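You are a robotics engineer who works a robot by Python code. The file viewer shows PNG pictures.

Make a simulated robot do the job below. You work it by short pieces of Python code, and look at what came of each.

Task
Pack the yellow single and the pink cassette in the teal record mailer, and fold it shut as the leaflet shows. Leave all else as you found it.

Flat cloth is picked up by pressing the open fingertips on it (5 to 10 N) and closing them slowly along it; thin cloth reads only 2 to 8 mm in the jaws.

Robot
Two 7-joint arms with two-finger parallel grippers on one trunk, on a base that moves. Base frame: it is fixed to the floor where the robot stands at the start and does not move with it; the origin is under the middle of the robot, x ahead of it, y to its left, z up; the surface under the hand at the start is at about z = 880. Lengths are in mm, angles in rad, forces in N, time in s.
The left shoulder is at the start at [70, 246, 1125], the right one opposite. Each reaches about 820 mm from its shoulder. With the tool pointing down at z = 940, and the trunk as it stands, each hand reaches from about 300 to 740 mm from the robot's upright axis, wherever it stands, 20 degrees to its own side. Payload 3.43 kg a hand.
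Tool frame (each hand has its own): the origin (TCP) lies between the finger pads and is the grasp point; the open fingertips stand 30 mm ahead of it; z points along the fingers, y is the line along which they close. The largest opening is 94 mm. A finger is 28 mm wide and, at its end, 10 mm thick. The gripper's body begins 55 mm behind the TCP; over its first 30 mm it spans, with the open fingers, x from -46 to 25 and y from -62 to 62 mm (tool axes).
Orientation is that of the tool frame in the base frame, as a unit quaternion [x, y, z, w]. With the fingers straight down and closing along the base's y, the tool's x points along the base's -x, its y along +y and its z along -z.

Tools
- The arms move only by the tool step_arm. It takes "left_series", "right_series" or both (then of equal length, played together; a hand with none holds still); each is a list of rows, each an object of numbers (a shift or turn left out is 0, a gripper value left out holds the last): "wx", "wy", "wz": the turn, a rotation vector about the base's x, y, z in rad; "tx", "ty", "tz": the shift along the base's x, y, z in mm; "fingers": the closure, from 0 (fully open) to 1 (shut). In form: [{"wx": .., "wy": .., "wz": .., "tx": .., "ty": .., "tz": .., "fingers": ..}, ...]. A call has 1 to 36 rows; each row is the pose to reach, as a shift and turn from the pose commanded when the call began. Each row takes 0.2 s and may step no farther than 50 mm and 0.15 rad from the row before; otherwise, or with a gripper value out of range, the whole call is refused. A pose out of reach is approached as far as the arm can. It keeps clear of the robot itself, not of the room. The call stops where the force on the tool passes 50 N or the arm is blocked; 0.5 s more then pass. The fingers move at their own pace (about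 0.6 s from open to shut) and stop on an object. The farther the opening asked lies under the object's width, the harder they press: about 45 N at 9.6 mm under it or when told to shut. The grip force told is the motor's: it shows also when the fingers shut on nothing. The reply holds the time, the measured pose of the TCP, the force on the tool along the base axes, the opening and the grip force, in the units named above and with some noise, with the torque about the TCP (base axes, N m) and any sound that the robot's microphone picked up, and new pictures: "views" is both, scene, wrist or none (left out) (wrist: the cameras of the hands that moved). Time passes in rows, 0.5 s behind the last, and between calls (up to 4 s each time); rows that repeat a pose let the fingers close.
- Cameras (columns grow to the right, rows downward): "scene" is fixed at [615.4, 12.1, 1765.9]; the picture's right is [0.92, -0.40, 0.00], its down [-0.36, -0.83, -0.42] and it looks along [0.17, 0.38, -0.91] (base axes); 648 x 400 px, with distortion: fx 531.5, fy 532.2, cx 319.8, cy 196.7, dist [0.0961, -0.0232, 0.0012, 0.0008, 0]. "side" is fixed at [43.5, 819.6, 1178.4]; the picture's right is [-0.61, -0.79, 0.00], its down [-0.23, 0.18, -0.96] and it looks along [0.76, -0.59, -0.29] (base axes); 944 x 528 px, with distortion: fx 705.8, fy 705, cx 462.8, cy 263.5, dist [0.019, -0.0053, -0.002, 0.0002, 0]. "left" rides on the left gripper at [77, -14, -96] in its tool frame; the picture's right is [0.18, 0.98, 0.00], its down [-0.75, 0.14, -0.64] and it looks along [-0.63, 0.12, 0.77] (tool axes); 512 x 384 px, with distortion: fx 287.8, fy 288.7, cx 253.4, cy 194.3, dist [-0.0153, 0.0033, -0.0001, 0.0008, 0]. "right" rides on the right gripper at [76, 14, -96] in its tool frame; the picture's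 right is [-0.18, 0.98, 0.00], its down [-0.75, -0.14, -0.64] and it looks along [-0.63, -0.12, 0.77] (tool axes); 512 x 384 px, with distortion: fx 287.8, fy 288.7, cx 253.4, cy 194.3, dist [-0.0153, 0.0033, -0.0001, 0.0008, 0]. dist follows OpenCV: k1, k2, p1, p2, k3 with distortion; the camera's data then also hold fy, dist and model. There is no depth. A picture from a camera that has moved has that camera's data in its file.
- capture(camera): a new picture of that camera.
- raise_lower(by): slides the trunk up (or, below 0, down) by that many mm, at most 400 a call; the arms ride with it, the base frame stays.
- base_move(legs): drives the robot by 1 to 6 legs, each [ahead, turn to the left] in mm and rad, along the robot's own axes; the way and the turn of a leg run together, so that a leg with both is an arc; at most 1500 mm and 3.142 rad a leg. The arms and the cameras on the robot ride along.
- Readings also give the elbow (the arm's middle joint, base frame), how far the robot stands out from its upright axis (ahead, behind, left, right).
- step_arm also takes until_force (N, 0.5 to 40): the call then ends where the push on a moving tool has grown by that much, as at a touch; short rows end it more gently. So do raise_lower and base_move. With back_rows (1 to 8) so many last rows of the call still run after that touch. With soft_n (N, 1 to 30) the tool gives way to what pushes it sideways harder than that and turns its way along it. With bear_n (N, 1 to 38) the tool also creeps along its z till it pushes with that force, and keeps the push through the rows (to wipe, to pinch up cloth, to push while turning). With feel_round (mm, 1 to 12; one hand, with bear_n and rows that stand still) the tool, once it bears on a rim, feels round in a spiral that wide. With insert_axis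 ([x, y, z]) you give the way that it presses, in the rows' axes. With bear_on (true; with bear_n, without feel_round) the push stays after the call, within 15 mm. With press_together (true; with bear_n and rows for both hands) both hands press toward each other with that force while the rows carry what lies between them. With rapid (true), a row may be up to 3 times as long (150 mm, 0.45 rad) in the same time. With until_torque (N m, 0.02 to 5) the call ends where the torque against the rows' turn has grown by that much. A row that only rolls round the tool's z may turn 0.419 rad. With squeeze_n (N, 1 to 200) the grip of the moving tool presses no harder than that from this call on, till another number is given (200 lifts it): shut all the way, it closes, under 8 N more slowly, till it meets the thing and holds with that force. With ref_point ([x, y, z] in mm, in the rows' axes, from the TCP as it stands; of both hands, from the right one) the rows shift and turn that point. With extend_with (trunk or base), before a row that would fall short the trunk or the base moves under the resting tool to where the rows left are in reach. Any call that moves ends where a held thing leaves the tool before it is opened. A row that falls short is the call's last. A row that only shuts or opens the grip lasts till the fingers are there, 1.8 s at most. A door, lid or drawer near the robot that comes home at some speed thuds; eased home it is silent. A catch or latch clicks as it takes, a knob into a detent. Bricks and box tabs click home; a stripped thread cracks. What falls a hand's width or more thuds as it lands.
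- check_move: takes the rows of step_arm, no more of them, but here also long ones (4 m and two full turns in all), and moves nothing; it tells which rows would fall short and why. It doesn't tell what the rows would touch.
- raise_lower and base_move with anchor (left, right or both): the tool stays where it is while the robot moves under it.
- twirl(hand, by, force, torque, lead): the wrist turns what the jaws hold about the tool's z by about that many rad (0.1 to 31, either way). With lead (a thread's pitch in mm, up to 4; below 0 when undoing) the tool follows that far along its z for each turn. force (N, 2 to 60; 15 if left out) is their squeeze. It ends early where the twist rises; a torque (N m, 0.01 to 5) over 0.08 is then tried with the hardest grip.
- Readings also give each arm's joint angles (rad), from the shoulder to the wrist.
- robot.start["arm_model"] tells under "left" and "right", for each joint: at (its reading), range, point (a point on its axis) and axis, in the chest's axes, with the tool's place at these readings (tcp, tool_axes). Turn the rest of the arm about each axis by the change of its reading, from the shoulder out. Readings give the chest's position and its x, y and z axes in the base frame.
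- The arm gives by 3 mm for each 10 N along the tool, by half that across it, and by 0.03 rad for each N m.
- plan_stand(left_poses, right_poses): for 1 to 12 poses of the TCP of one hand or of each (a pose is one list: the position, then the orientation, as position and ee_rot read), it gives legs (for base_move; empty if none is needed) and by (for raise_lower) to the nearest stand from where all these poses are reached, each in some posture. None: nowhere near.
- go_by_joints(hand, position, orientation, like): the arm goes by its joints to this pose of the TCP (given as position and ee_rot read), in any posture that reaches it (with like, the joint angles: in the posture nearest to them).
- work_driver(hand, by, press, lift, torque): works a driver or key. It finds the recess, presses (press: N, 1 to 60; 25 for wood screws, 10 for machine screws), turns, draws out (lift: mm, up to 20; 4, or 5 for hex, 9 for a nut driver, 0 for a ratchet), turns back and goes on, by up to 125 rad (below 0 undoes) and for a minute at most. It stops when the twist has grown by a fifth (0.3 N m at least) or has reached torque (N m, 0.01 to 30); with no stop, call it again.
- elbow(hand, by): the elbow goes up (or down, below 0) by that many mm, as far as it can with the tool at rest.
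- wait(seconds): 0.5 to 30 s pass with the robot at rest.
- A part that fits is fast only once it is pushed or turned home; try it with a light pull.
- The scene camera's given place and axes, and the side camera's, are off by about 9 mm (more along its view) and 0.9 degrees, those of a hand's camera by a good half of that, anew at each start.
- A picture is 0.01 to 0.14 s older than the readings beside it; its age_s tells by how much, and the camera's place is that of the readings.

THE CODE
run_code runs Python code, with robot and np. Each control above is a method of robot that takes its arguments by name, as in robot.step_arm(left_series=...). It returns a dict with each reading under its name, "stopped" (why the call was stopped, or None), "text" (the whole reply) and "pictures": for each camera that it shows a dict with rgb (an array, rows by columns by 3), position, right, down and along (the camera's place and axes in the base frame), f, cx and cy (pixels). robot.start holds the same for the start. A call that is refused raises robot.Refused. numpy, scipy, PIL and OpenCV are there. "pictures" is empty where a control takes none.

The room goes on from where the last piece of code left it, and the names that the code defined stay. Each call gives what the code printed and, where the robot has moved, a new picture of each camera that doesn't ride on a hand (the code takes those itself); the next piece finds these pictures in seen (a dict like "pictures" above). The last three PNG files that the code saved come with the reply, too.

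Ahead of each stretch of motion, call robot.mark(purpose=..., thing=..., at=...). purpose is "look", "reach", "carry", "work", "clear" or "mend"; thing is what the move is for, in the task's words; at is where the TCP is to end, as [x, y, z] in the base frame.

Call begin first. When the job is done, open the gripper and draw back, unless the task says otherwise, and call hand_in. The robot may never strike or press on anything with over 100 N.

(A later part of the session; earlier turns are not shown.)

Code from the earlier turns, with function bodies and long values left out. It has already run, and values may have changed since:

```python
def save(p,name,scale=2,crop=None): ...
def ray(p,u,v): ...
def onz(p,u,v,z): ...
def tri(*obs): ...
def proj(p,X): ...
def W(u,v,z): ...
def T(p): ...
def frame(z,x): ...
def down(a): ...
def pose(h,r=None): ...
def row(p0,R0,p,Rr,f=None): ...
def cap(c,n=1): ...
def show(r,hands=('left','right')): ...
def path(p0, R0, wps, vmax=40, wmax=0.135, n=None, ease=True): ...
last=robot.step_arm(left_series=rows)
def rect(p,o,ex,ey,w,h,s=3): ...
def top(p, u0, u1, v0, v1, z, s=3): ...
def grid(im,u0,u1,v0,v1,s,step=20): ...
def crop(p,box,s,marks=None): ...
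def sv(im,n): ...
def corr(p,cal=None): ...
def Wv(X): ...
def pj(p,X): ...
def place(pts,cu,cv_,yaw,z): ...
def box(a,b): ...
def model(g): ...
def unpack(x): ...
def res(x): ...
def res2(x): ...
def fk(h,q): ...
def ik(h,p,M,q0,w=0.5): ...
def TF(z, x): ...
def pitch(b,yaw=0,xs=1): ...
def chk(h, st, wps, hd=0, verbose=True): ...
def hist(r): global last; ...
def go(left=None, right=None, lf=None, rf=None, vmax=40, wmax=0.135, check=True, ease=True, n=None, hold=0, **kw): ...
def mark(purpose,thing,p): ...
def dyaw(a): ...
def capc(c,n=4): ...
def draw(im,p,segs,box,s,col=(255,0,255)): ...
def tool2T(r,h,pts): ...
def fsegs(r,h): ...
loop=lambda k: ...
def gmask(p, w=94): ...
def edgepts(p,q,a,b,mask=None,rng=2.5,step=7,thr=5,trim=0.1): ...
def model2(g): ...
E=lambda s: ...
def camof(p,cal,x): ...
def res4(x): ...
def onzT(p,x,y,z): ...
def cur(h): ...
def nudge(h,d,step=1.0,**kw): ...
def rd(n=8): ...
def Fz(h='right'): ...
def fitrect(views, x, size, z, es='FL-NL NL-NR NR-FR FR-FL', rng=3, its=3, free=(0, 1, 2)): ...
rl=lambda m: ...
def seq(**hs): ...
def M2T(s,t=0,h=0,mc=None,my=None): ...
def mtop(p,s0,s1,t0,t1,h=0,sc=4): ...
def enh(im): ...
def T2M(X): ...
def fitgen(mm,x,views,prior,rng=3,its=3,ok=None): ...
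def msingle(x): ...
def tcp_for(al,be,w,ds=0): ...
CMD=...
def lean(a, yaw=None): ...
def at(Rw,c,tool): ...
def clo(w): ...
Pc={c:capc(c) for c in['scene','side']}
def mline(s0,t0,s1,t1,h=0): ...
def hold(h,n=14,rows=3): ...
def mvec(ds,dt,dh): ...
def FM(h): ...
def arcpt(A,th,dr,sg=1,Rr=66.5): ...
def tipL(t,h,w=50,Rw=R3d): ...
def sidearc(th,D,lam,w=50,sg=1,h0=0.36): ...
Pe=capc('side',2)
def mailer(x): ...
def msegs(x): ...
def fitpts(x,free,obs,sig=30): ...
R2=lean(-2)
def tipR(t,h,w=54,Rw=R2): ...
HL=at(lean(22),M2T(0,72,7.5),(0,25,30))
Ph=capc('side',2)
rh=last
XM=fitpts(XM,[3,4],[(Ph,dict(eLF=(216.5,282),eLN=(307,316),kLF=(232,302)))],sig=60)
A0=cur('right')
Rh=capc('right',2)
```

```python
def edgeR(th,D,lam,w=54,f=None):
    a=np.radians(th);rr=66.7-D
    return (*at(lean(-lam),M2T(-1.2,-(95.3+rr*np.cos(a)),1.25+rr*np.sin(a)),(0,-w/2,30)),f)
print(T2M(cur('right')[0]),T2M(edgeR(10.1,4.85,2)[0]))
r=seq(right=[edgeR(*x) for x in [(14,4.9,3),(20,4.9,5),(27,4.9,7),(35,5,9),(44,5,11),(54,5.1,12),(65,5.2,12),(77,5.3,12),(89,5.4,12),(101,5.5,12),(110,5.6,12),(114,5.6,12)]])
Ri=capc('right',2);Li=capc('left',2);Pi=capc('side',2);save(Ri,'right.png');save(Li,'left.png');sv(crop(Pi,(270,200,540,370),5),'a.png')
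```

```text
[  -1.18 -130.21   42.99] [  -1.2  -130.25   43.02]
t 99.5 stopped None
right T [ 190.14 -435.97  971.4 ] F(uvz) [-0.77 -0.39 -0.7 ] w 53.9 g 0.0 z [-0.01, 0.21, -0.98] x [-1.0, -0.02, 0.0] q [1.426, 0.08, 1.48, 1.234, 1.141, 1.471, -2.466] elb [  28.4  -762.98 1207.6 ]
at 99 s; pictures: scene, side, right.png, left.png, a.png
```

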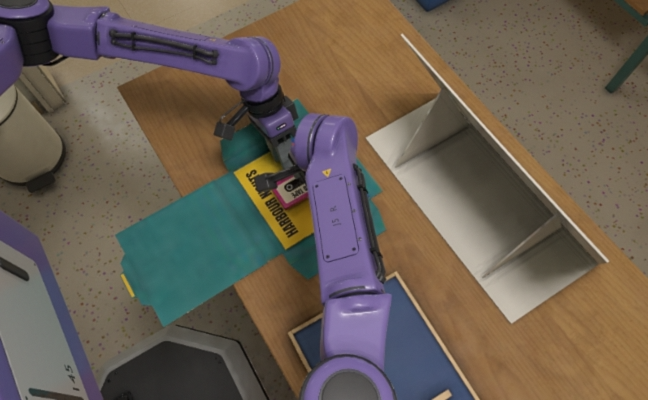

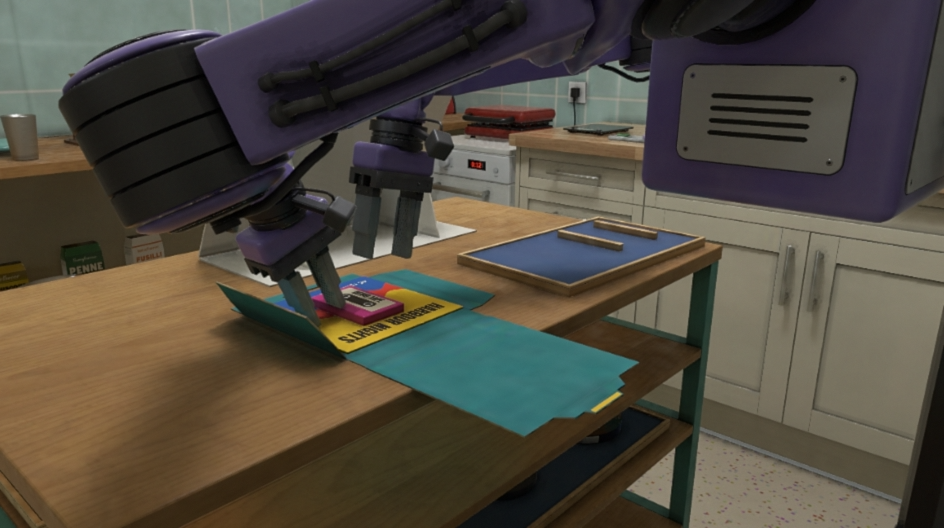

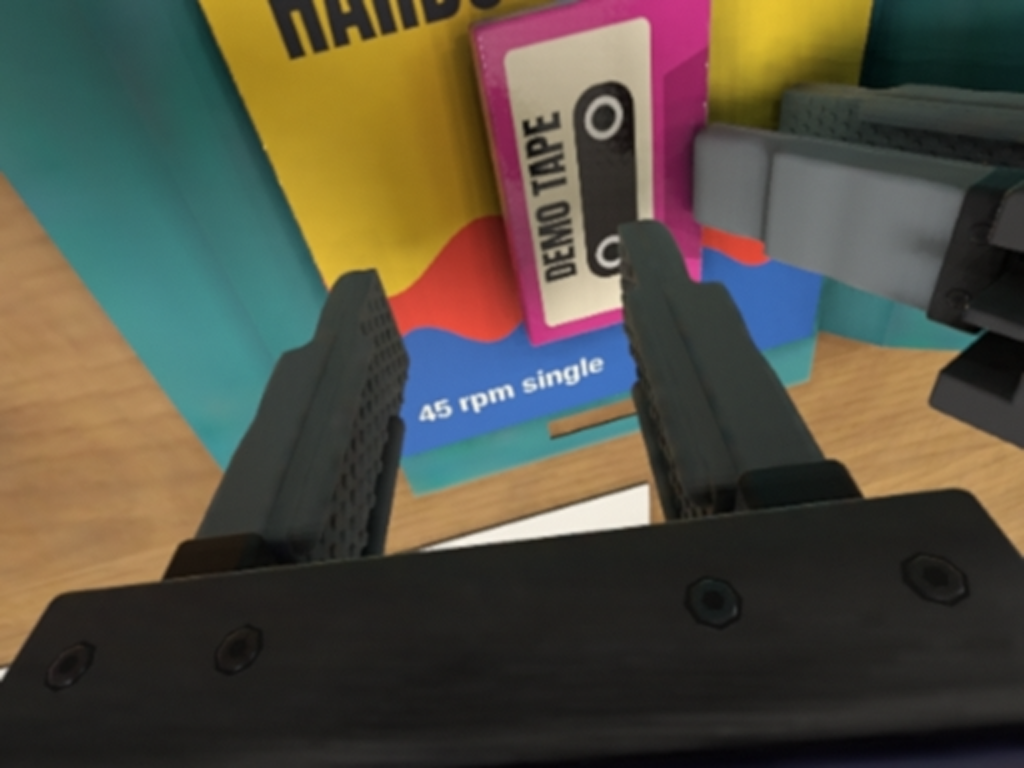

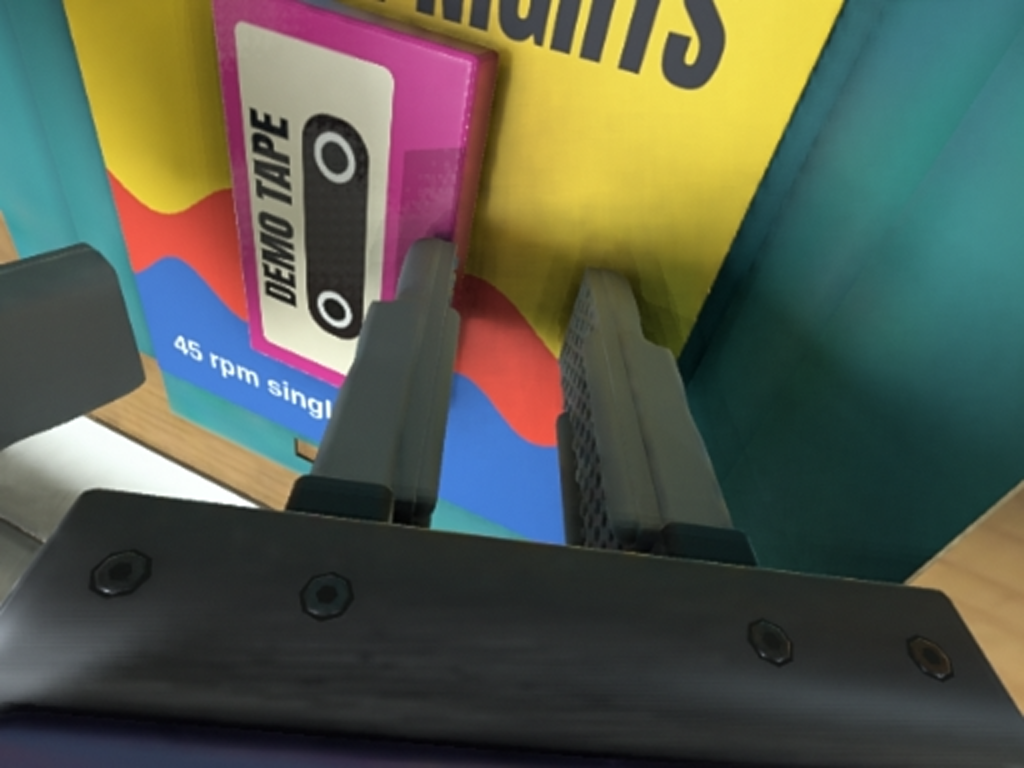

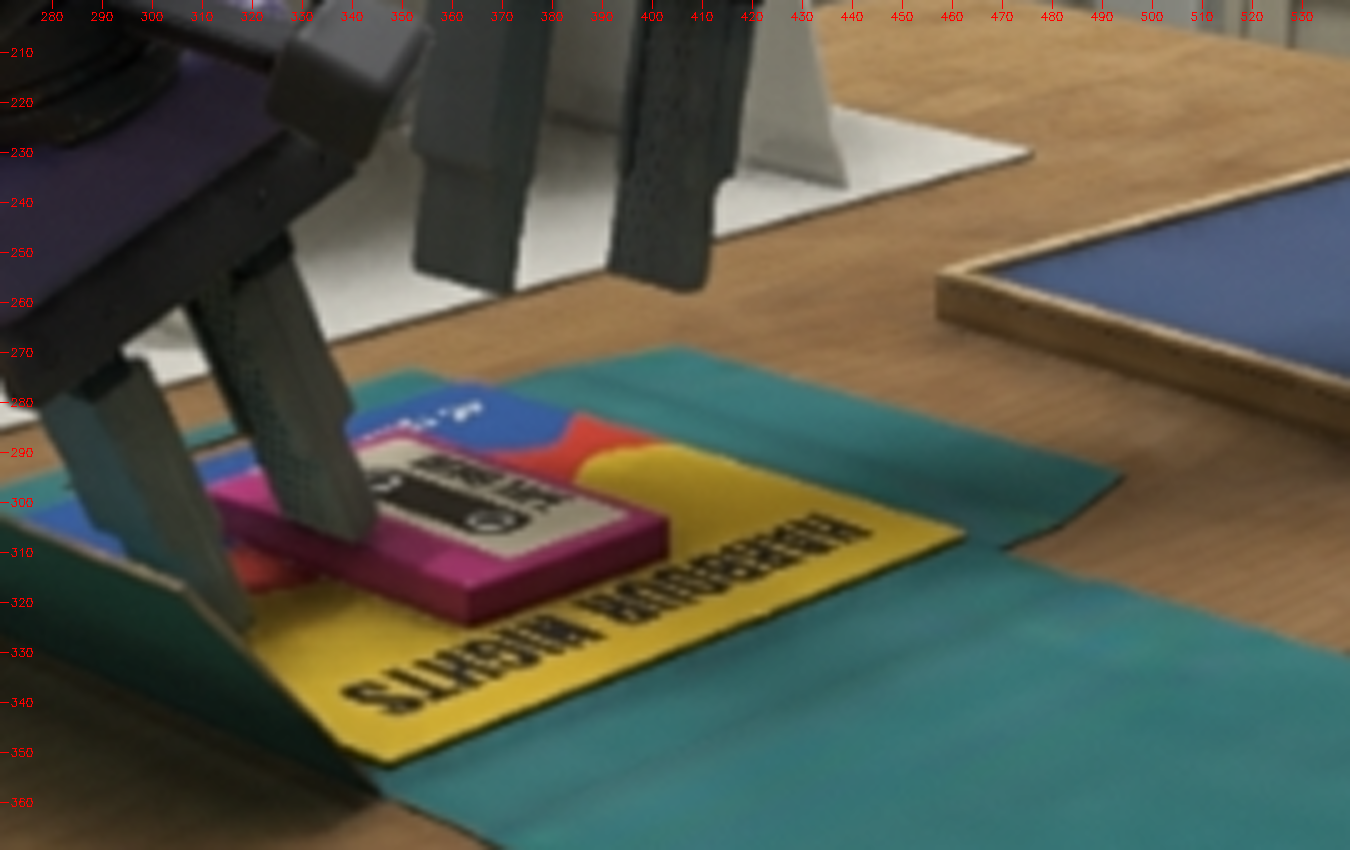

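```python
Pi=capc('side',8);Si=capc('scene',4)
for n,p in (('Pc',Pc['side']),('Pe',Pe),('Ph',Ph),('Pi',Pi)):
    q=corr(p)
    for a,b in [(M2T(-83,-161.5,-.5),M2T(-40,-161.5,-.5)),(M2T(-95,-122,-.5),M2T(-83,-161,-.5)),(M2T(-130,-97,-.5),M2T(-200,-97,-.5))]:
        e=edgepts(p,q,a,b,rng=3,step=4);d=((e[:,1:3]-pj(q,a+e[:,:1]*(b-a)))*e[:,3:]).sum(1);print(n,d.mean().round(2),e[0,3:],end=' | ')
    print()
sv(np.vstack([crop(Pc['side'],(440,275,520,320),12),crop(Pi,(440,275,520,320),12)]),'a.png')
```

```text
Pc -0.45 [-0.28  0.96] | Pc -0.83 [-0.62 -0.78] | Pc 0.44 [ 0.3  -0.95] | 
Pe -0.66 [-0.28  0.96] | Pe -0.93 [-0.62 -0.78] | Pe 0.62 [ 0.3  -0.95] | 
Ph -1.05 [-0.28  0.96] | Ph -1.23 [-0.62 -0.78] | Ph 0.99 [ 0.3  -0.95] | 
Pi -0.74 [-0.28  0.96] | Pi -1.37 [-0.62 -0.78] | Pi 0.93 [ 0.3  -0.95] |
at 99 s; pictures: a.png
```

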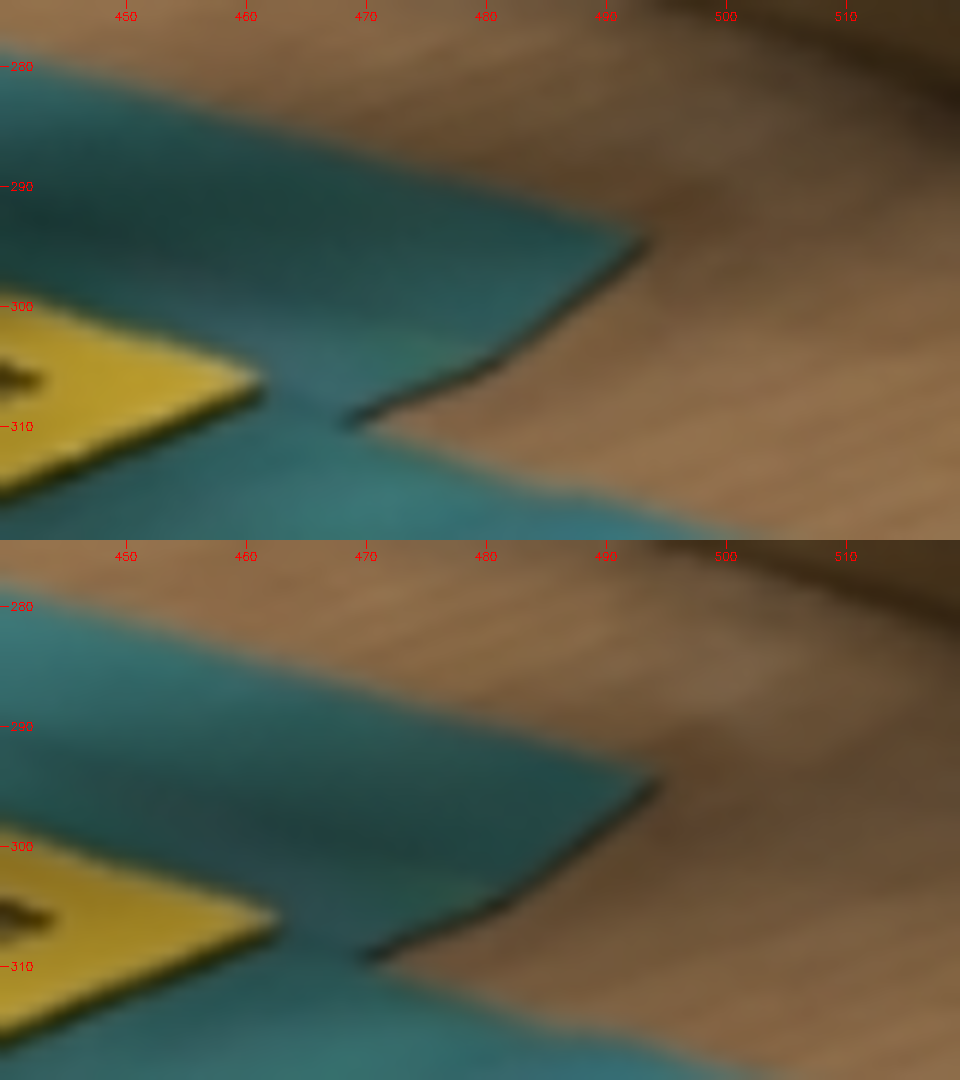

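```python
mark('mend','record mailer, right side wall',tipR(160,0)[0])
def tR(t,h,lam=2): return at(lean(-lam),M2T(-1.2,-t,h),(0,-27,30))
r=go(right=[tR(135,32,6),tR(166,9),tR(166,1.5)],vmax=30)
r=seq(right=[(*tR(165.5,-0.5),None),(*tR(162,-0.7),None),(*tR(159.5,-0.7),None),(*tR(159.5,-0.7),None)])
print(T2M(tool2T(last,'right',[(0,-27,30),(0,-37,30),(0,27,30)])),last['right_torque'])
Rh=capc('right',2);sv(crop(Rh,(130,60,360,260),4),'a.png')
```

```text
t 101.0 stopped None
right T [ 193.84 -526.12  912.6 ] F(uvz) [-0.22  0.54 -0.3 ] w 53.9 g 0.1 z [-0.0, 0.04, -1.0] x [-1.0, -0.02, 0.0] q [1.419, 0.216, 1.333, 1.312, 1.087, 1.477, -2.494] elb [  23.89 -806.   1202.1 ]
t 101.9 stopped None
right T [ 192.4  -520.43  910.4 ] F(uvz) [-0.19 -3.82  2.2 ] w 54.4 g 0.7 z [-0.0, 0.03, -1.0] x [-1.0, -0.02, 0.0] q [1.419, 0.197, 1.33, 1.297, 1.086, 1.48, -2.489] elb [  24.03 -796.71 1201.  ]
[[  -0.02 -160.45    0.09]
 [  -0.01 -170.45   -0.21]
 [  -0.1  -106.48    1.74]] [-0.13, -0.05, -0.03]
at 102 s; pictures: scene, side, a.png
```

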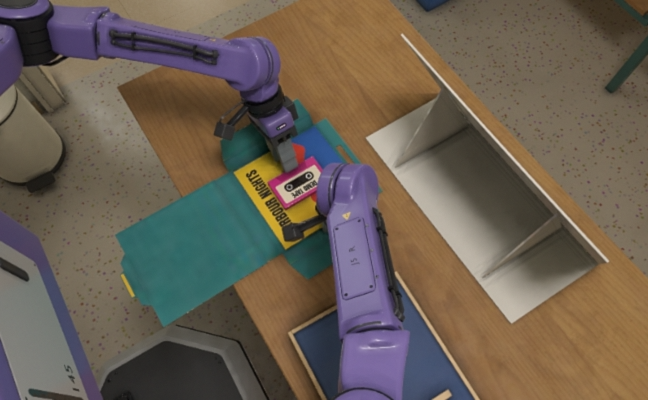

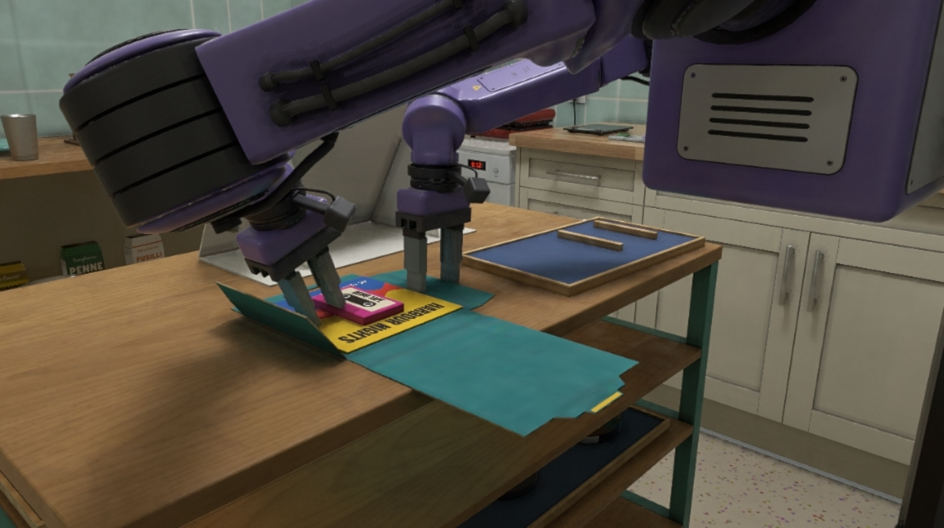

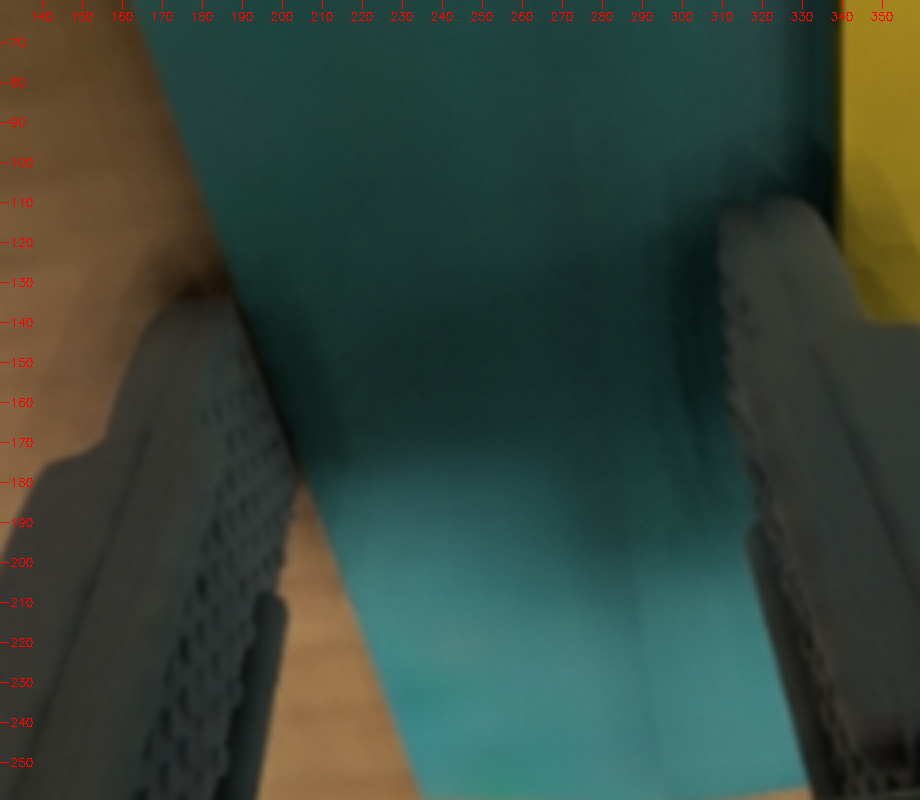

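```python
mark('work','record mailer, right side wall',edgeR(50,4.6,22)[0])
r=seq(right=[(*tR(158.3,-0.7),None),(*tR(158.1,-0.6),None)]+[edgeR(*x) for x in [(1.5,4.1,8),(6,4.3,16),(12,4.5,24),(20,4.6,30),(30,4.6,31),(41,4.7,27),(50,4.9,22)]])
Ri=capc('right',2);save(Ri,'right.png')
```

```text
t 104.3 stopped None
right T [ 192.46 -506.47  964.9 ] F(uvz) [ 0.2  -0.03  0.  ] w 53.8 g 0.0 z [-0.01, 0.38, -0.93] x [-1.0, -0.02, 0.0] q [1.351, 0.398, 1.543, 1.477, 1.225, 1.311, -2.524] elb [  12.13 -852.03 1190.6 ]
at 104 s; pictures: scene, side, right.png
```

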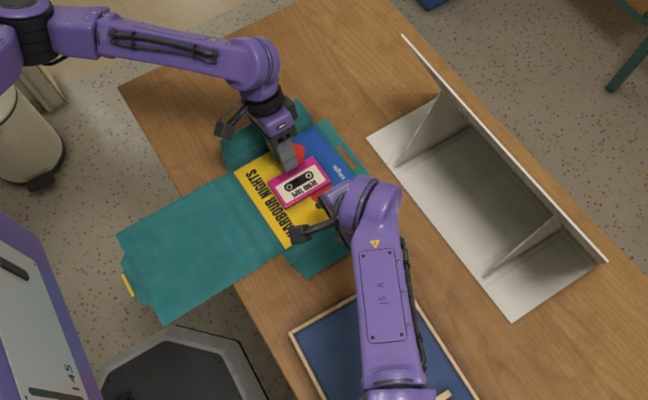

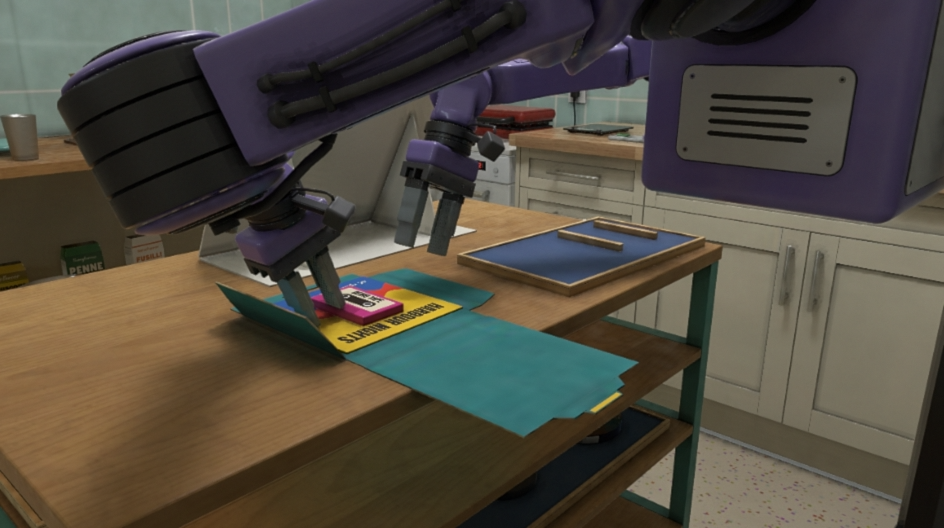

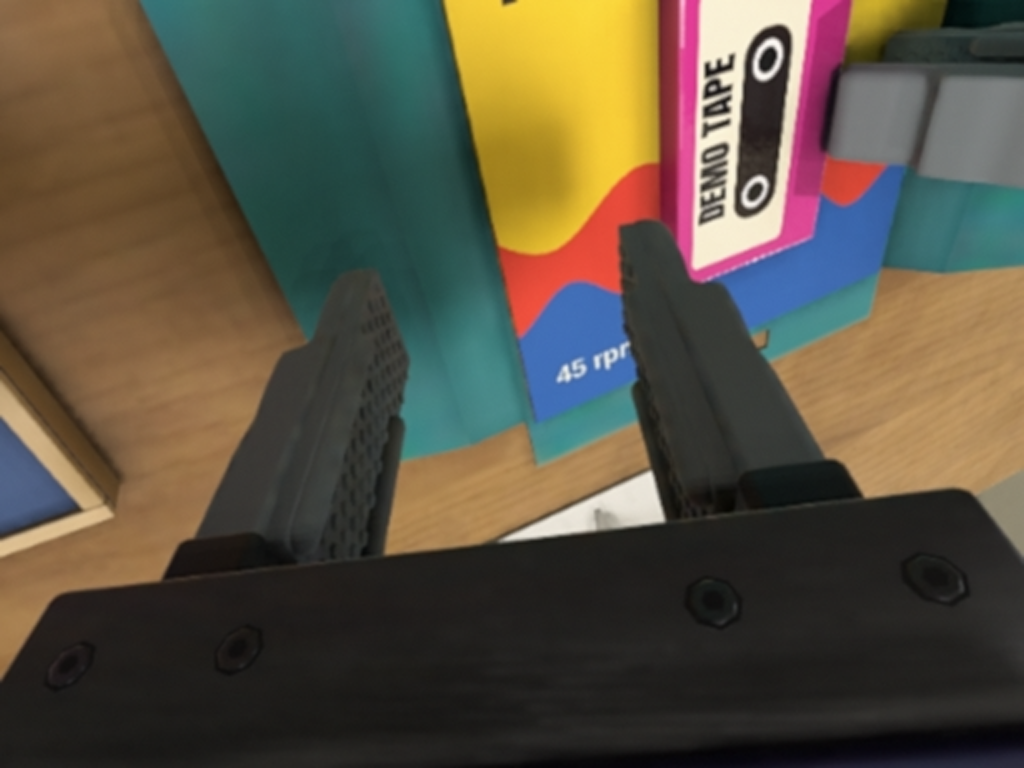

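```python
Pj=capc('side',8)
for n,p in (('Pi',Pi),('Pj',Pj)):
    q=corr(p)
    for a,b in [(M2T(-83,-161.5,-.5),M2T(-40,-161.5,-.5)),(M2T(-95,-122,-.5),M2T(-83,-161,-.5)),(M2T(-130,-97,-.5),M2T(-200,-97,-.5))]:
        e=edgepts(p,q,a,b,rng=4,step=4);d=((e[:,1:3]-pj(q,a+e[:,:1]*(b-a)))*e[:,3:]).sum(1);print(n,d.round(2),end=' | ')
    print()
sv(np.vstack([crop(Pi,(440,275,520,320),12),crop(Pj,(440,275,520,320),12)]),'a.png')
```

```text
Pi [-0.84 -0.72 -0.77 -0.73 -0.69 -0.68] | Pi [-1.19 -1.41 -1.52] | Pi [0.89 0.91 0.93 0.95 1.08 0.98 0.87 0.84 0.99 0.92 0.88 0.98] | 
Pj [-1.88 -1.84 -1.78 -1.69 -1.74 -1.76] | Pj [-0.8   0.92  1.17] | Pj [0.63 0.62 0.67 0.73 0.74 0.69 0.57 0.61 0.65 0.64 0.66 0.81] |
at 104 s; pictures: a.png
```

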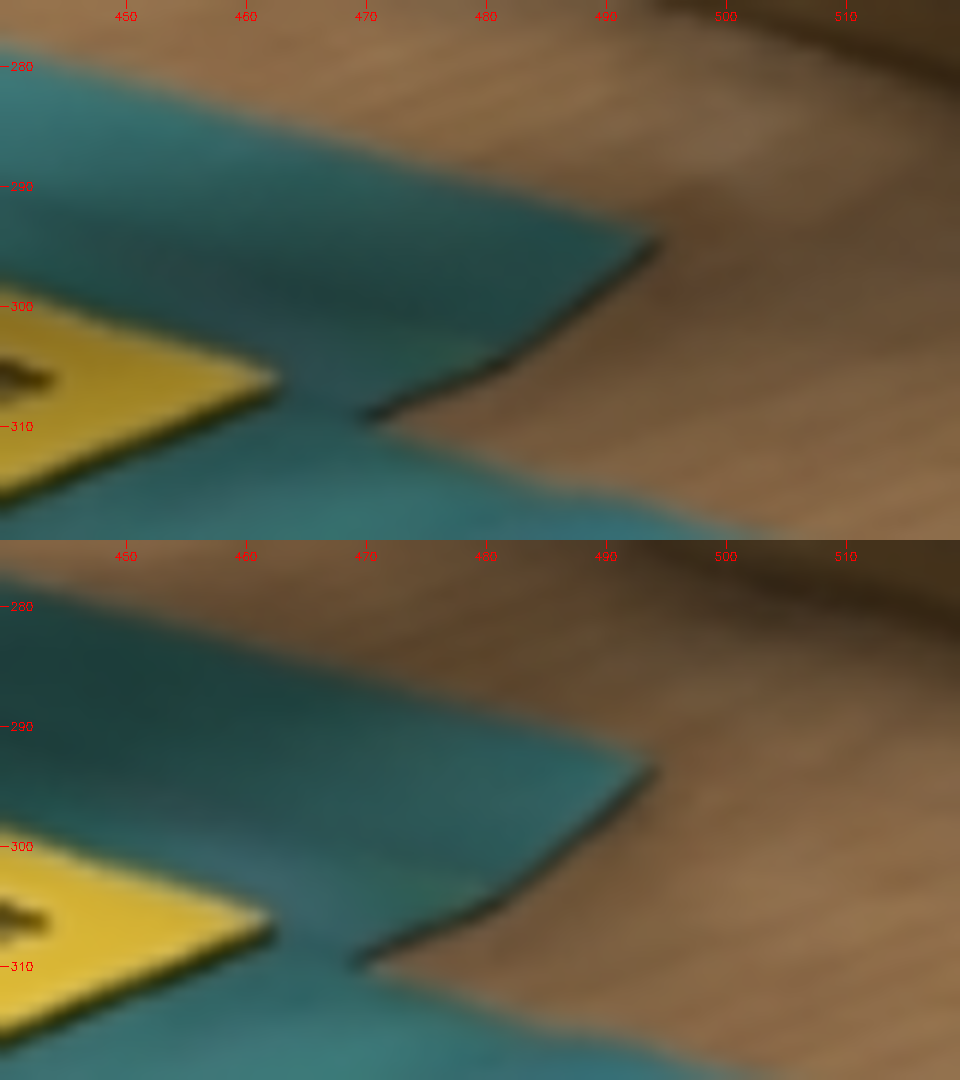

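```python
mark('mend','record mailer, right side wall',tipR(159,0)[0])
r=go(right=[tR(160,22,9),tR(166,8,3),tR(165.5,1.5,3)],vmax=30)
r=seq(right=[(*tR(164.5,-0.1,3),None),(*tR(161,-0.3,3),None),(*tR(158,-0.3,3),None),(*tR(157.5,-0.3,3),None)])
def sideR(th,D,lam,w=54,f=None,tc=94.3):
    a=np.radians(th);rr=66.7-D
    return (*at(lean(-lam),M2T(-1.2,-(tc+rr*np.cos(a)),1.25+rr*np.sin(a)),(0,-w/2,28.5)),f)
if FM('right')[1]<-3.5:
    mark('work','record mailer, right side wall',sideR(50,3.3,21)[0])
    r=seq(right=[sideR(*x) for x in [(2.5,4.2,3),(7,4.8,3),(11,5.1,4),(14,4.5,10),(18,3.8,17),(23,3.4,24),(30,3.3,28),(38,3.4,27),(46,3.6,23),(50,3.7,21)]])
Ri=capc('right',2);save(Ri,'right.png')
```

```text
t 105.7 stopped None
right T [ 193.67 -524.58  912.7 ] F(uvz) [ 0.84 -0.44  0.8 ] w 53.8 g 0.3 z [-0.01, 0.05, -1.0] x [-1.0, -0.02, 0.01] q [1.419, 0.223, 1.335, 1.318, 1.1, 1.461, -2.494] elb [  25.02 -805.87 1201.2 ]
t 106.6 stopped None
right T [ 193.63 -520.32  911.8 ] F(uvz) [-0.17 -6.25  5.7 ] w 54.6 g 3.3 z [-0.0, 0.04, -1.0] x [-1.0, -0.02, 0.0] q [1.419, 0.202, 1.332, 1.302, 1.096, 1.468, -2.487] elb [  23.9  -800.13 1202.5 ]
t 109.1 stopped None
right T [ 191.91 -506.08  965.3 ] F(uvz) [ 0.43 -0.47 -1.7 ] w 54.1 g 0.3 z [-0.01, 0.36, -0.93] x [-1.0, -0.02, 0.0] q [1.367, 0.386, 1.527, 1.471, 1.223, 1.321, -2.51] elb [  12.68 -847.87 1192.9 ]
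at 109 s; pictures: scene, side, right.png
```

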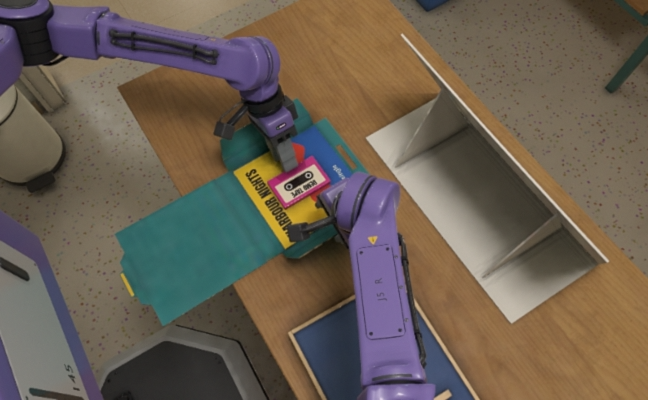

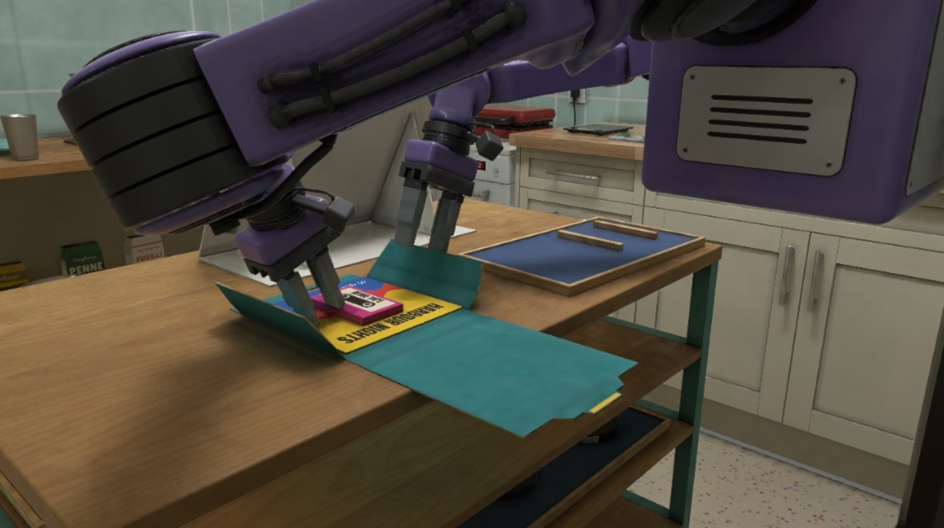

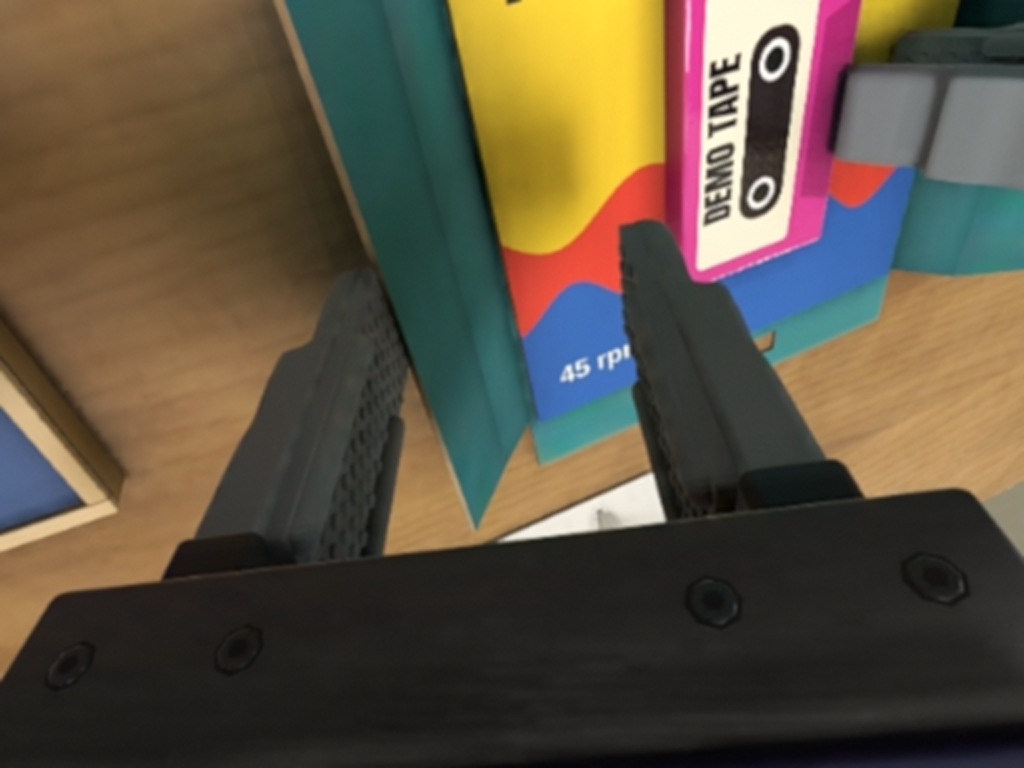

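```python
mark('work','record mailer, right side wall',sideR(113,12,8)[0])
r=seq(right=[sideR(*x) for x in [(58,4.4,16),(68,6,12),(80,8,9),(92,10,8),(103,11,8),(111,11.5,8),(113,12,8)]])
Rj=capc('right',2);Pj=capc('side',2)
mark('clear','record mailer, right side wall',sideR(52,-6,8)[0])
r=seq(right=[sideR(*x) for x in [(106,10,8),(90,8,8),(72,5,8),(58,2,8),(52,-4,8),(56,-10,6)]])
Rk=capc('right',2);Pk=capc('side',4);Lk=capc('left',2);Sk=capc('scene',4)
sv(np.hstack([crop(Rj,(100,0,400,290),3),crop(Rk,(100,0,400,290),3)]),'right.png');sv(np.vstack([crop(Pj,(200,230,510,370),5),crop(Pk,(200,230,510,370),5)]),'a.png')
```

```text
t 110.9 stopped None
right T [ 191.67 -435.9   962.8 ] F(uvz) [ 0.84 -1.75  1.8 ] w 54.1 g 1.5 z [-0.0, 0.14, -0.99] x [-1.0, -0.02, 0.0] q [1.464, 0.026, 1.412, 1.178, 1.168, 1.496, -2.47] elb [  27.09 -748.71 1213.2 ]
t 112.5 stopped None
right T [ 190.95 -498.65  975.4 ] F(uvz) [-0.32  0.56 -0.2 ] w 53.6 g 0.0 z [0.0, 0.11, -0.99] x [-1.0, -0.02, -0.0] q [1.506, 0.222, 1.403, 1.377, 1.145, 1.529, -2.478] elb [  29.77 -805.3  1222.9 ]
at 113 s; pictures: scene, side, right.png, a.png
```

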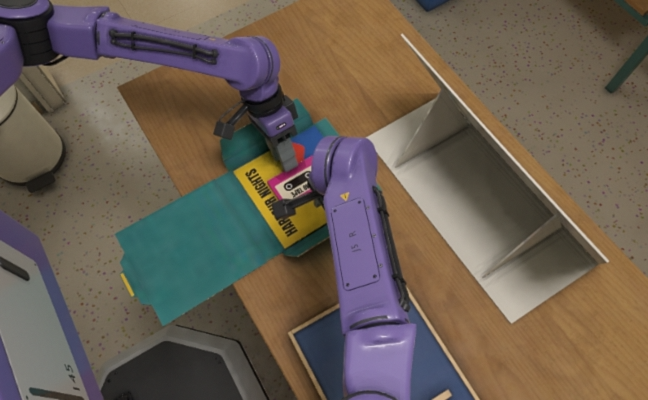

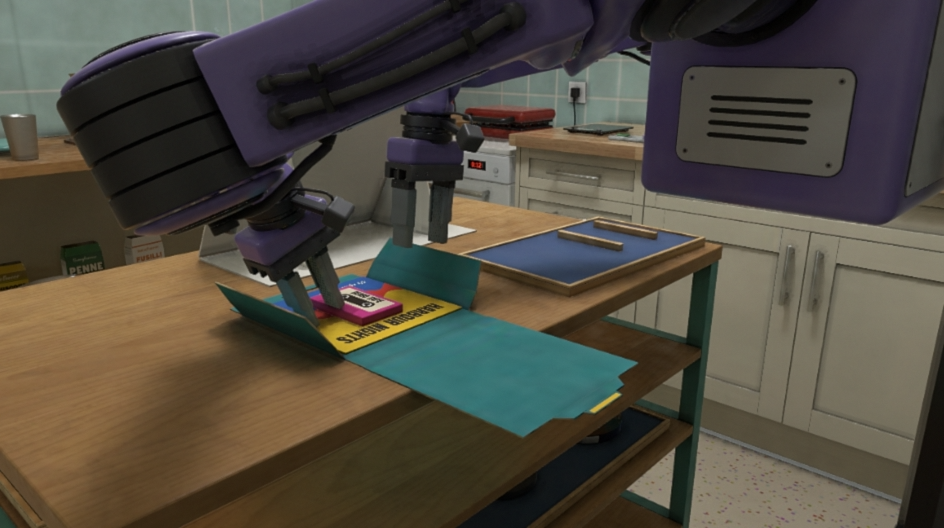

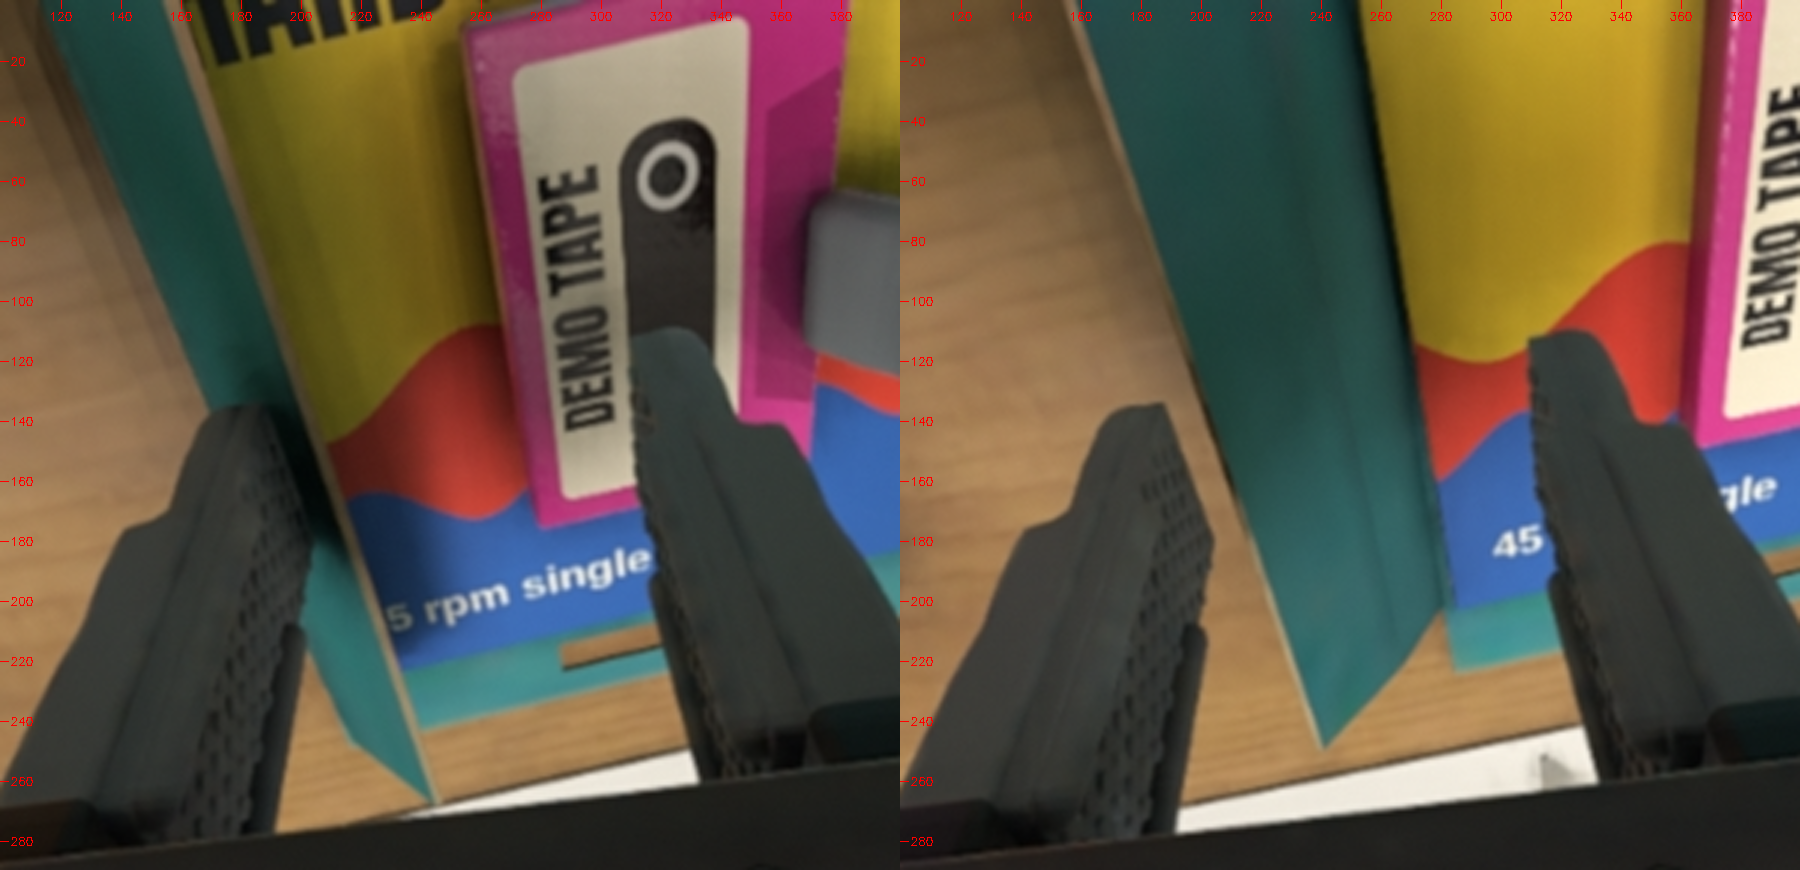

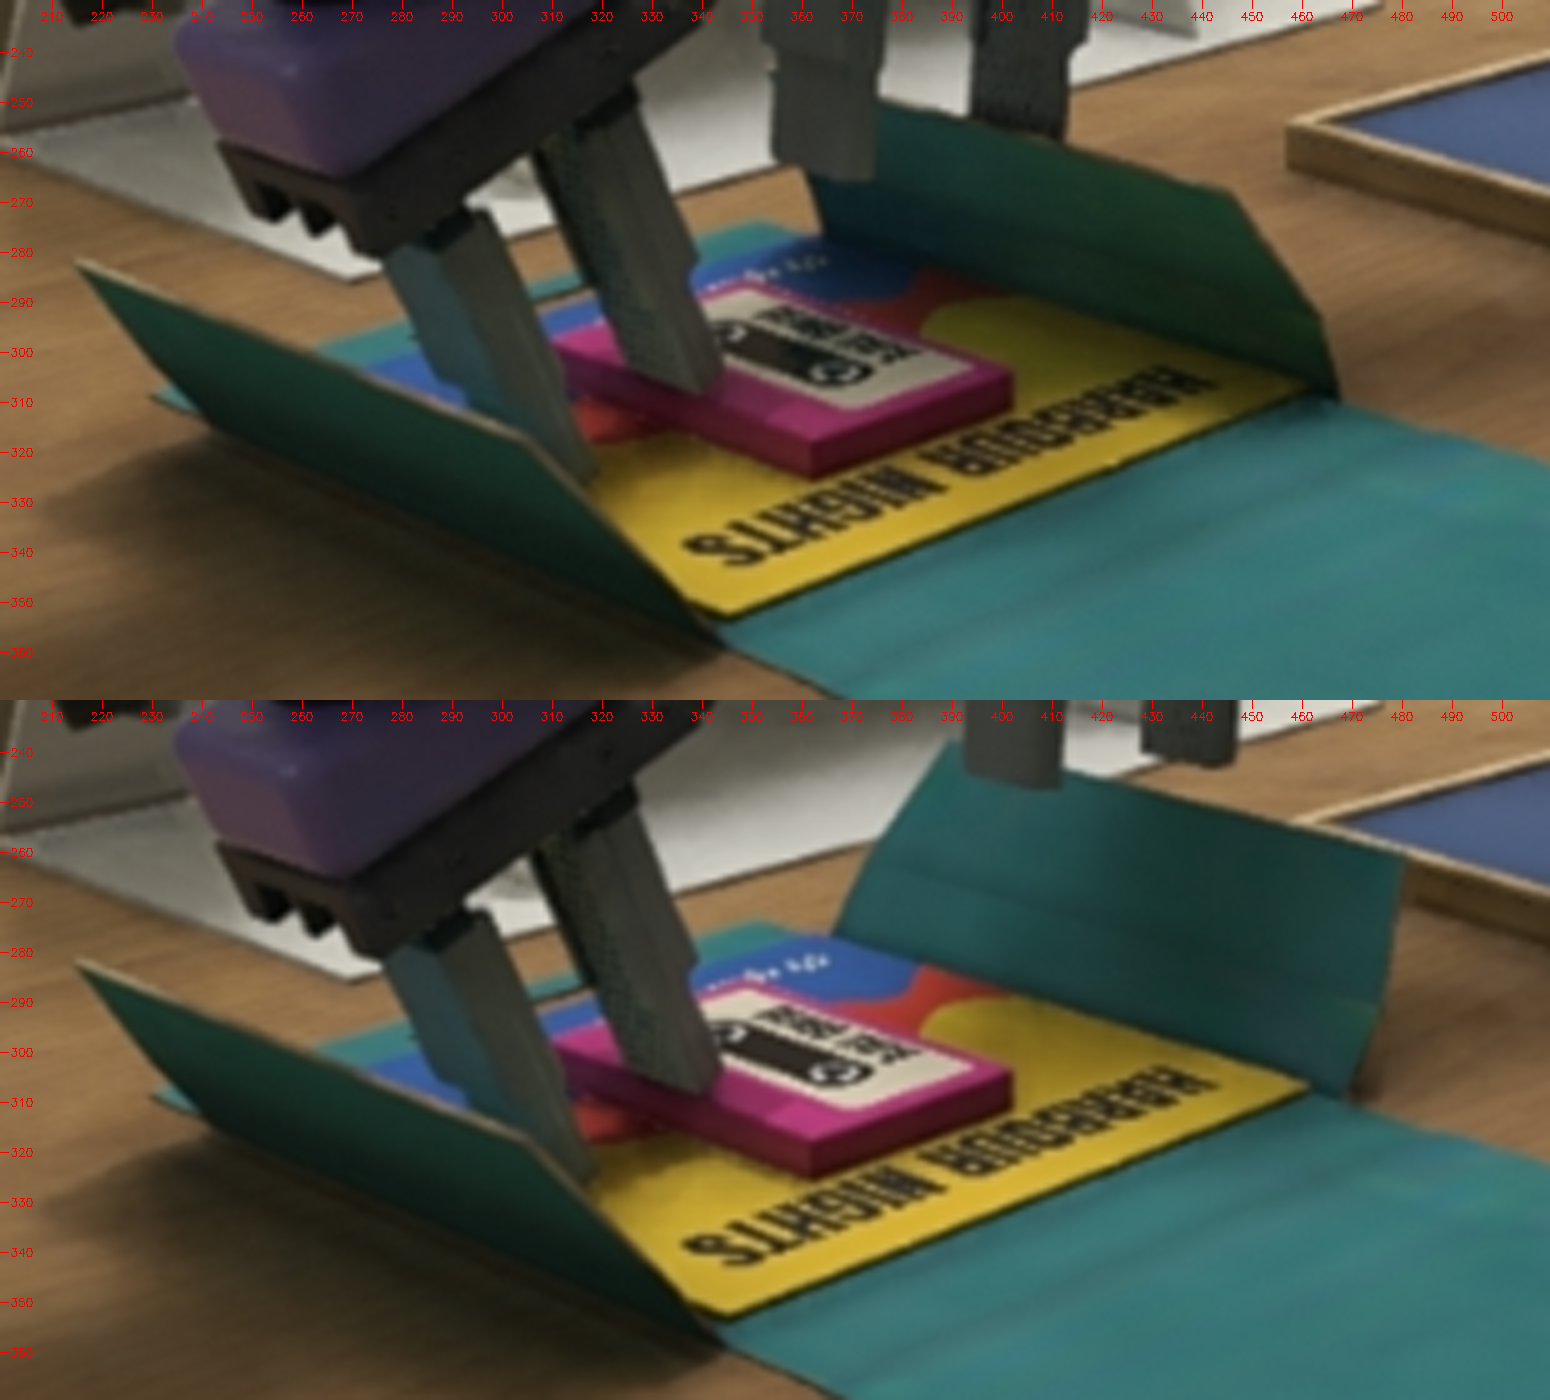

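```python
XM[5:7]=105,15
x=fitpts(XM,[0,1,2,3,4,5,6],[(Pj,dict(eLF=(215,282),eLN=(305,316.5),eRN=(444.5,267.5),kRN=(463.5,292.5),fL=(229.3,308.5),bNR=(467,309),bNL=(344,358.5))),(Rj,dict(eRF=(245.5,267),kRF=(217,246)))],sig=60)
XM[5:7]=55,5
XM=fitpts(XM,[0,1,2,3,4,5,6],[(Pk,dict(eLF=(215,282),eLN=(305,316.5),eRN=(479.7,260.3),kRN=(476,291),kRF=(373,261),fL=(229.3,308.5),bNR=(467.5,309.3),bNL=(344,358.5),dL=(522.8,436.5),dR=(637,362))),(Rk,dict(eRF=(240.5,249),fR=(284.5,222.5)))],sig=60)
m=mailer(XM);print({k:T2M(m[k]) for k in ['eLN','eLF','eRN','eRF']})
sv(np.hstack([draw(crop(Rk,(100,0,400,290),3),Rk,msegs(XM),(100,0),3),draw(crop(Sk,(200,70,400,288),4),Sk,msegs(XM),(200,70),4)[:870]]),'a.png')
sv(draw(crop(Pk,(200,230,510,370),5),Pk,msegs(XM),(200,230),5),'b.png')
```

```text
x [ -2.1    3.4   -0.29  41.8   24.2  104.2   16.75   0.     0.     0.     0.     0.  ] res [ 0.4 -0.9 -0.5  0.6 -0.3  0.1 -0.1  0.8  0.2  0.9  0.7  2.9  0.7  1.9  0.6  2.1 -0.5  0.4]
x [-0.51  0.71  0.1  46.65 13.26 53.09  1.    0.    0.    0.    0.    0.  ] res [ 0.  -0.7 -0.   0.5  1.2 -0.2 -0.3  0.3 -0.2  0.7  1.1  0.4  0.6  1.5  2.6  0.6 -0.5  0.1 -0.4  0.7 -0.1  1.4  2.1  1.1]
{'eLN': array([-83.75, 134.05,  53.12]), 'eLF': array([ 83.25, 134.35,  53.12]), 'eRN': array([ -83.27, -134.1 ,   52.79]), 'eRF': array([  83.73, -133.8 ,   52.79])}
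at 113 s; pictures: a.png, b.png
```

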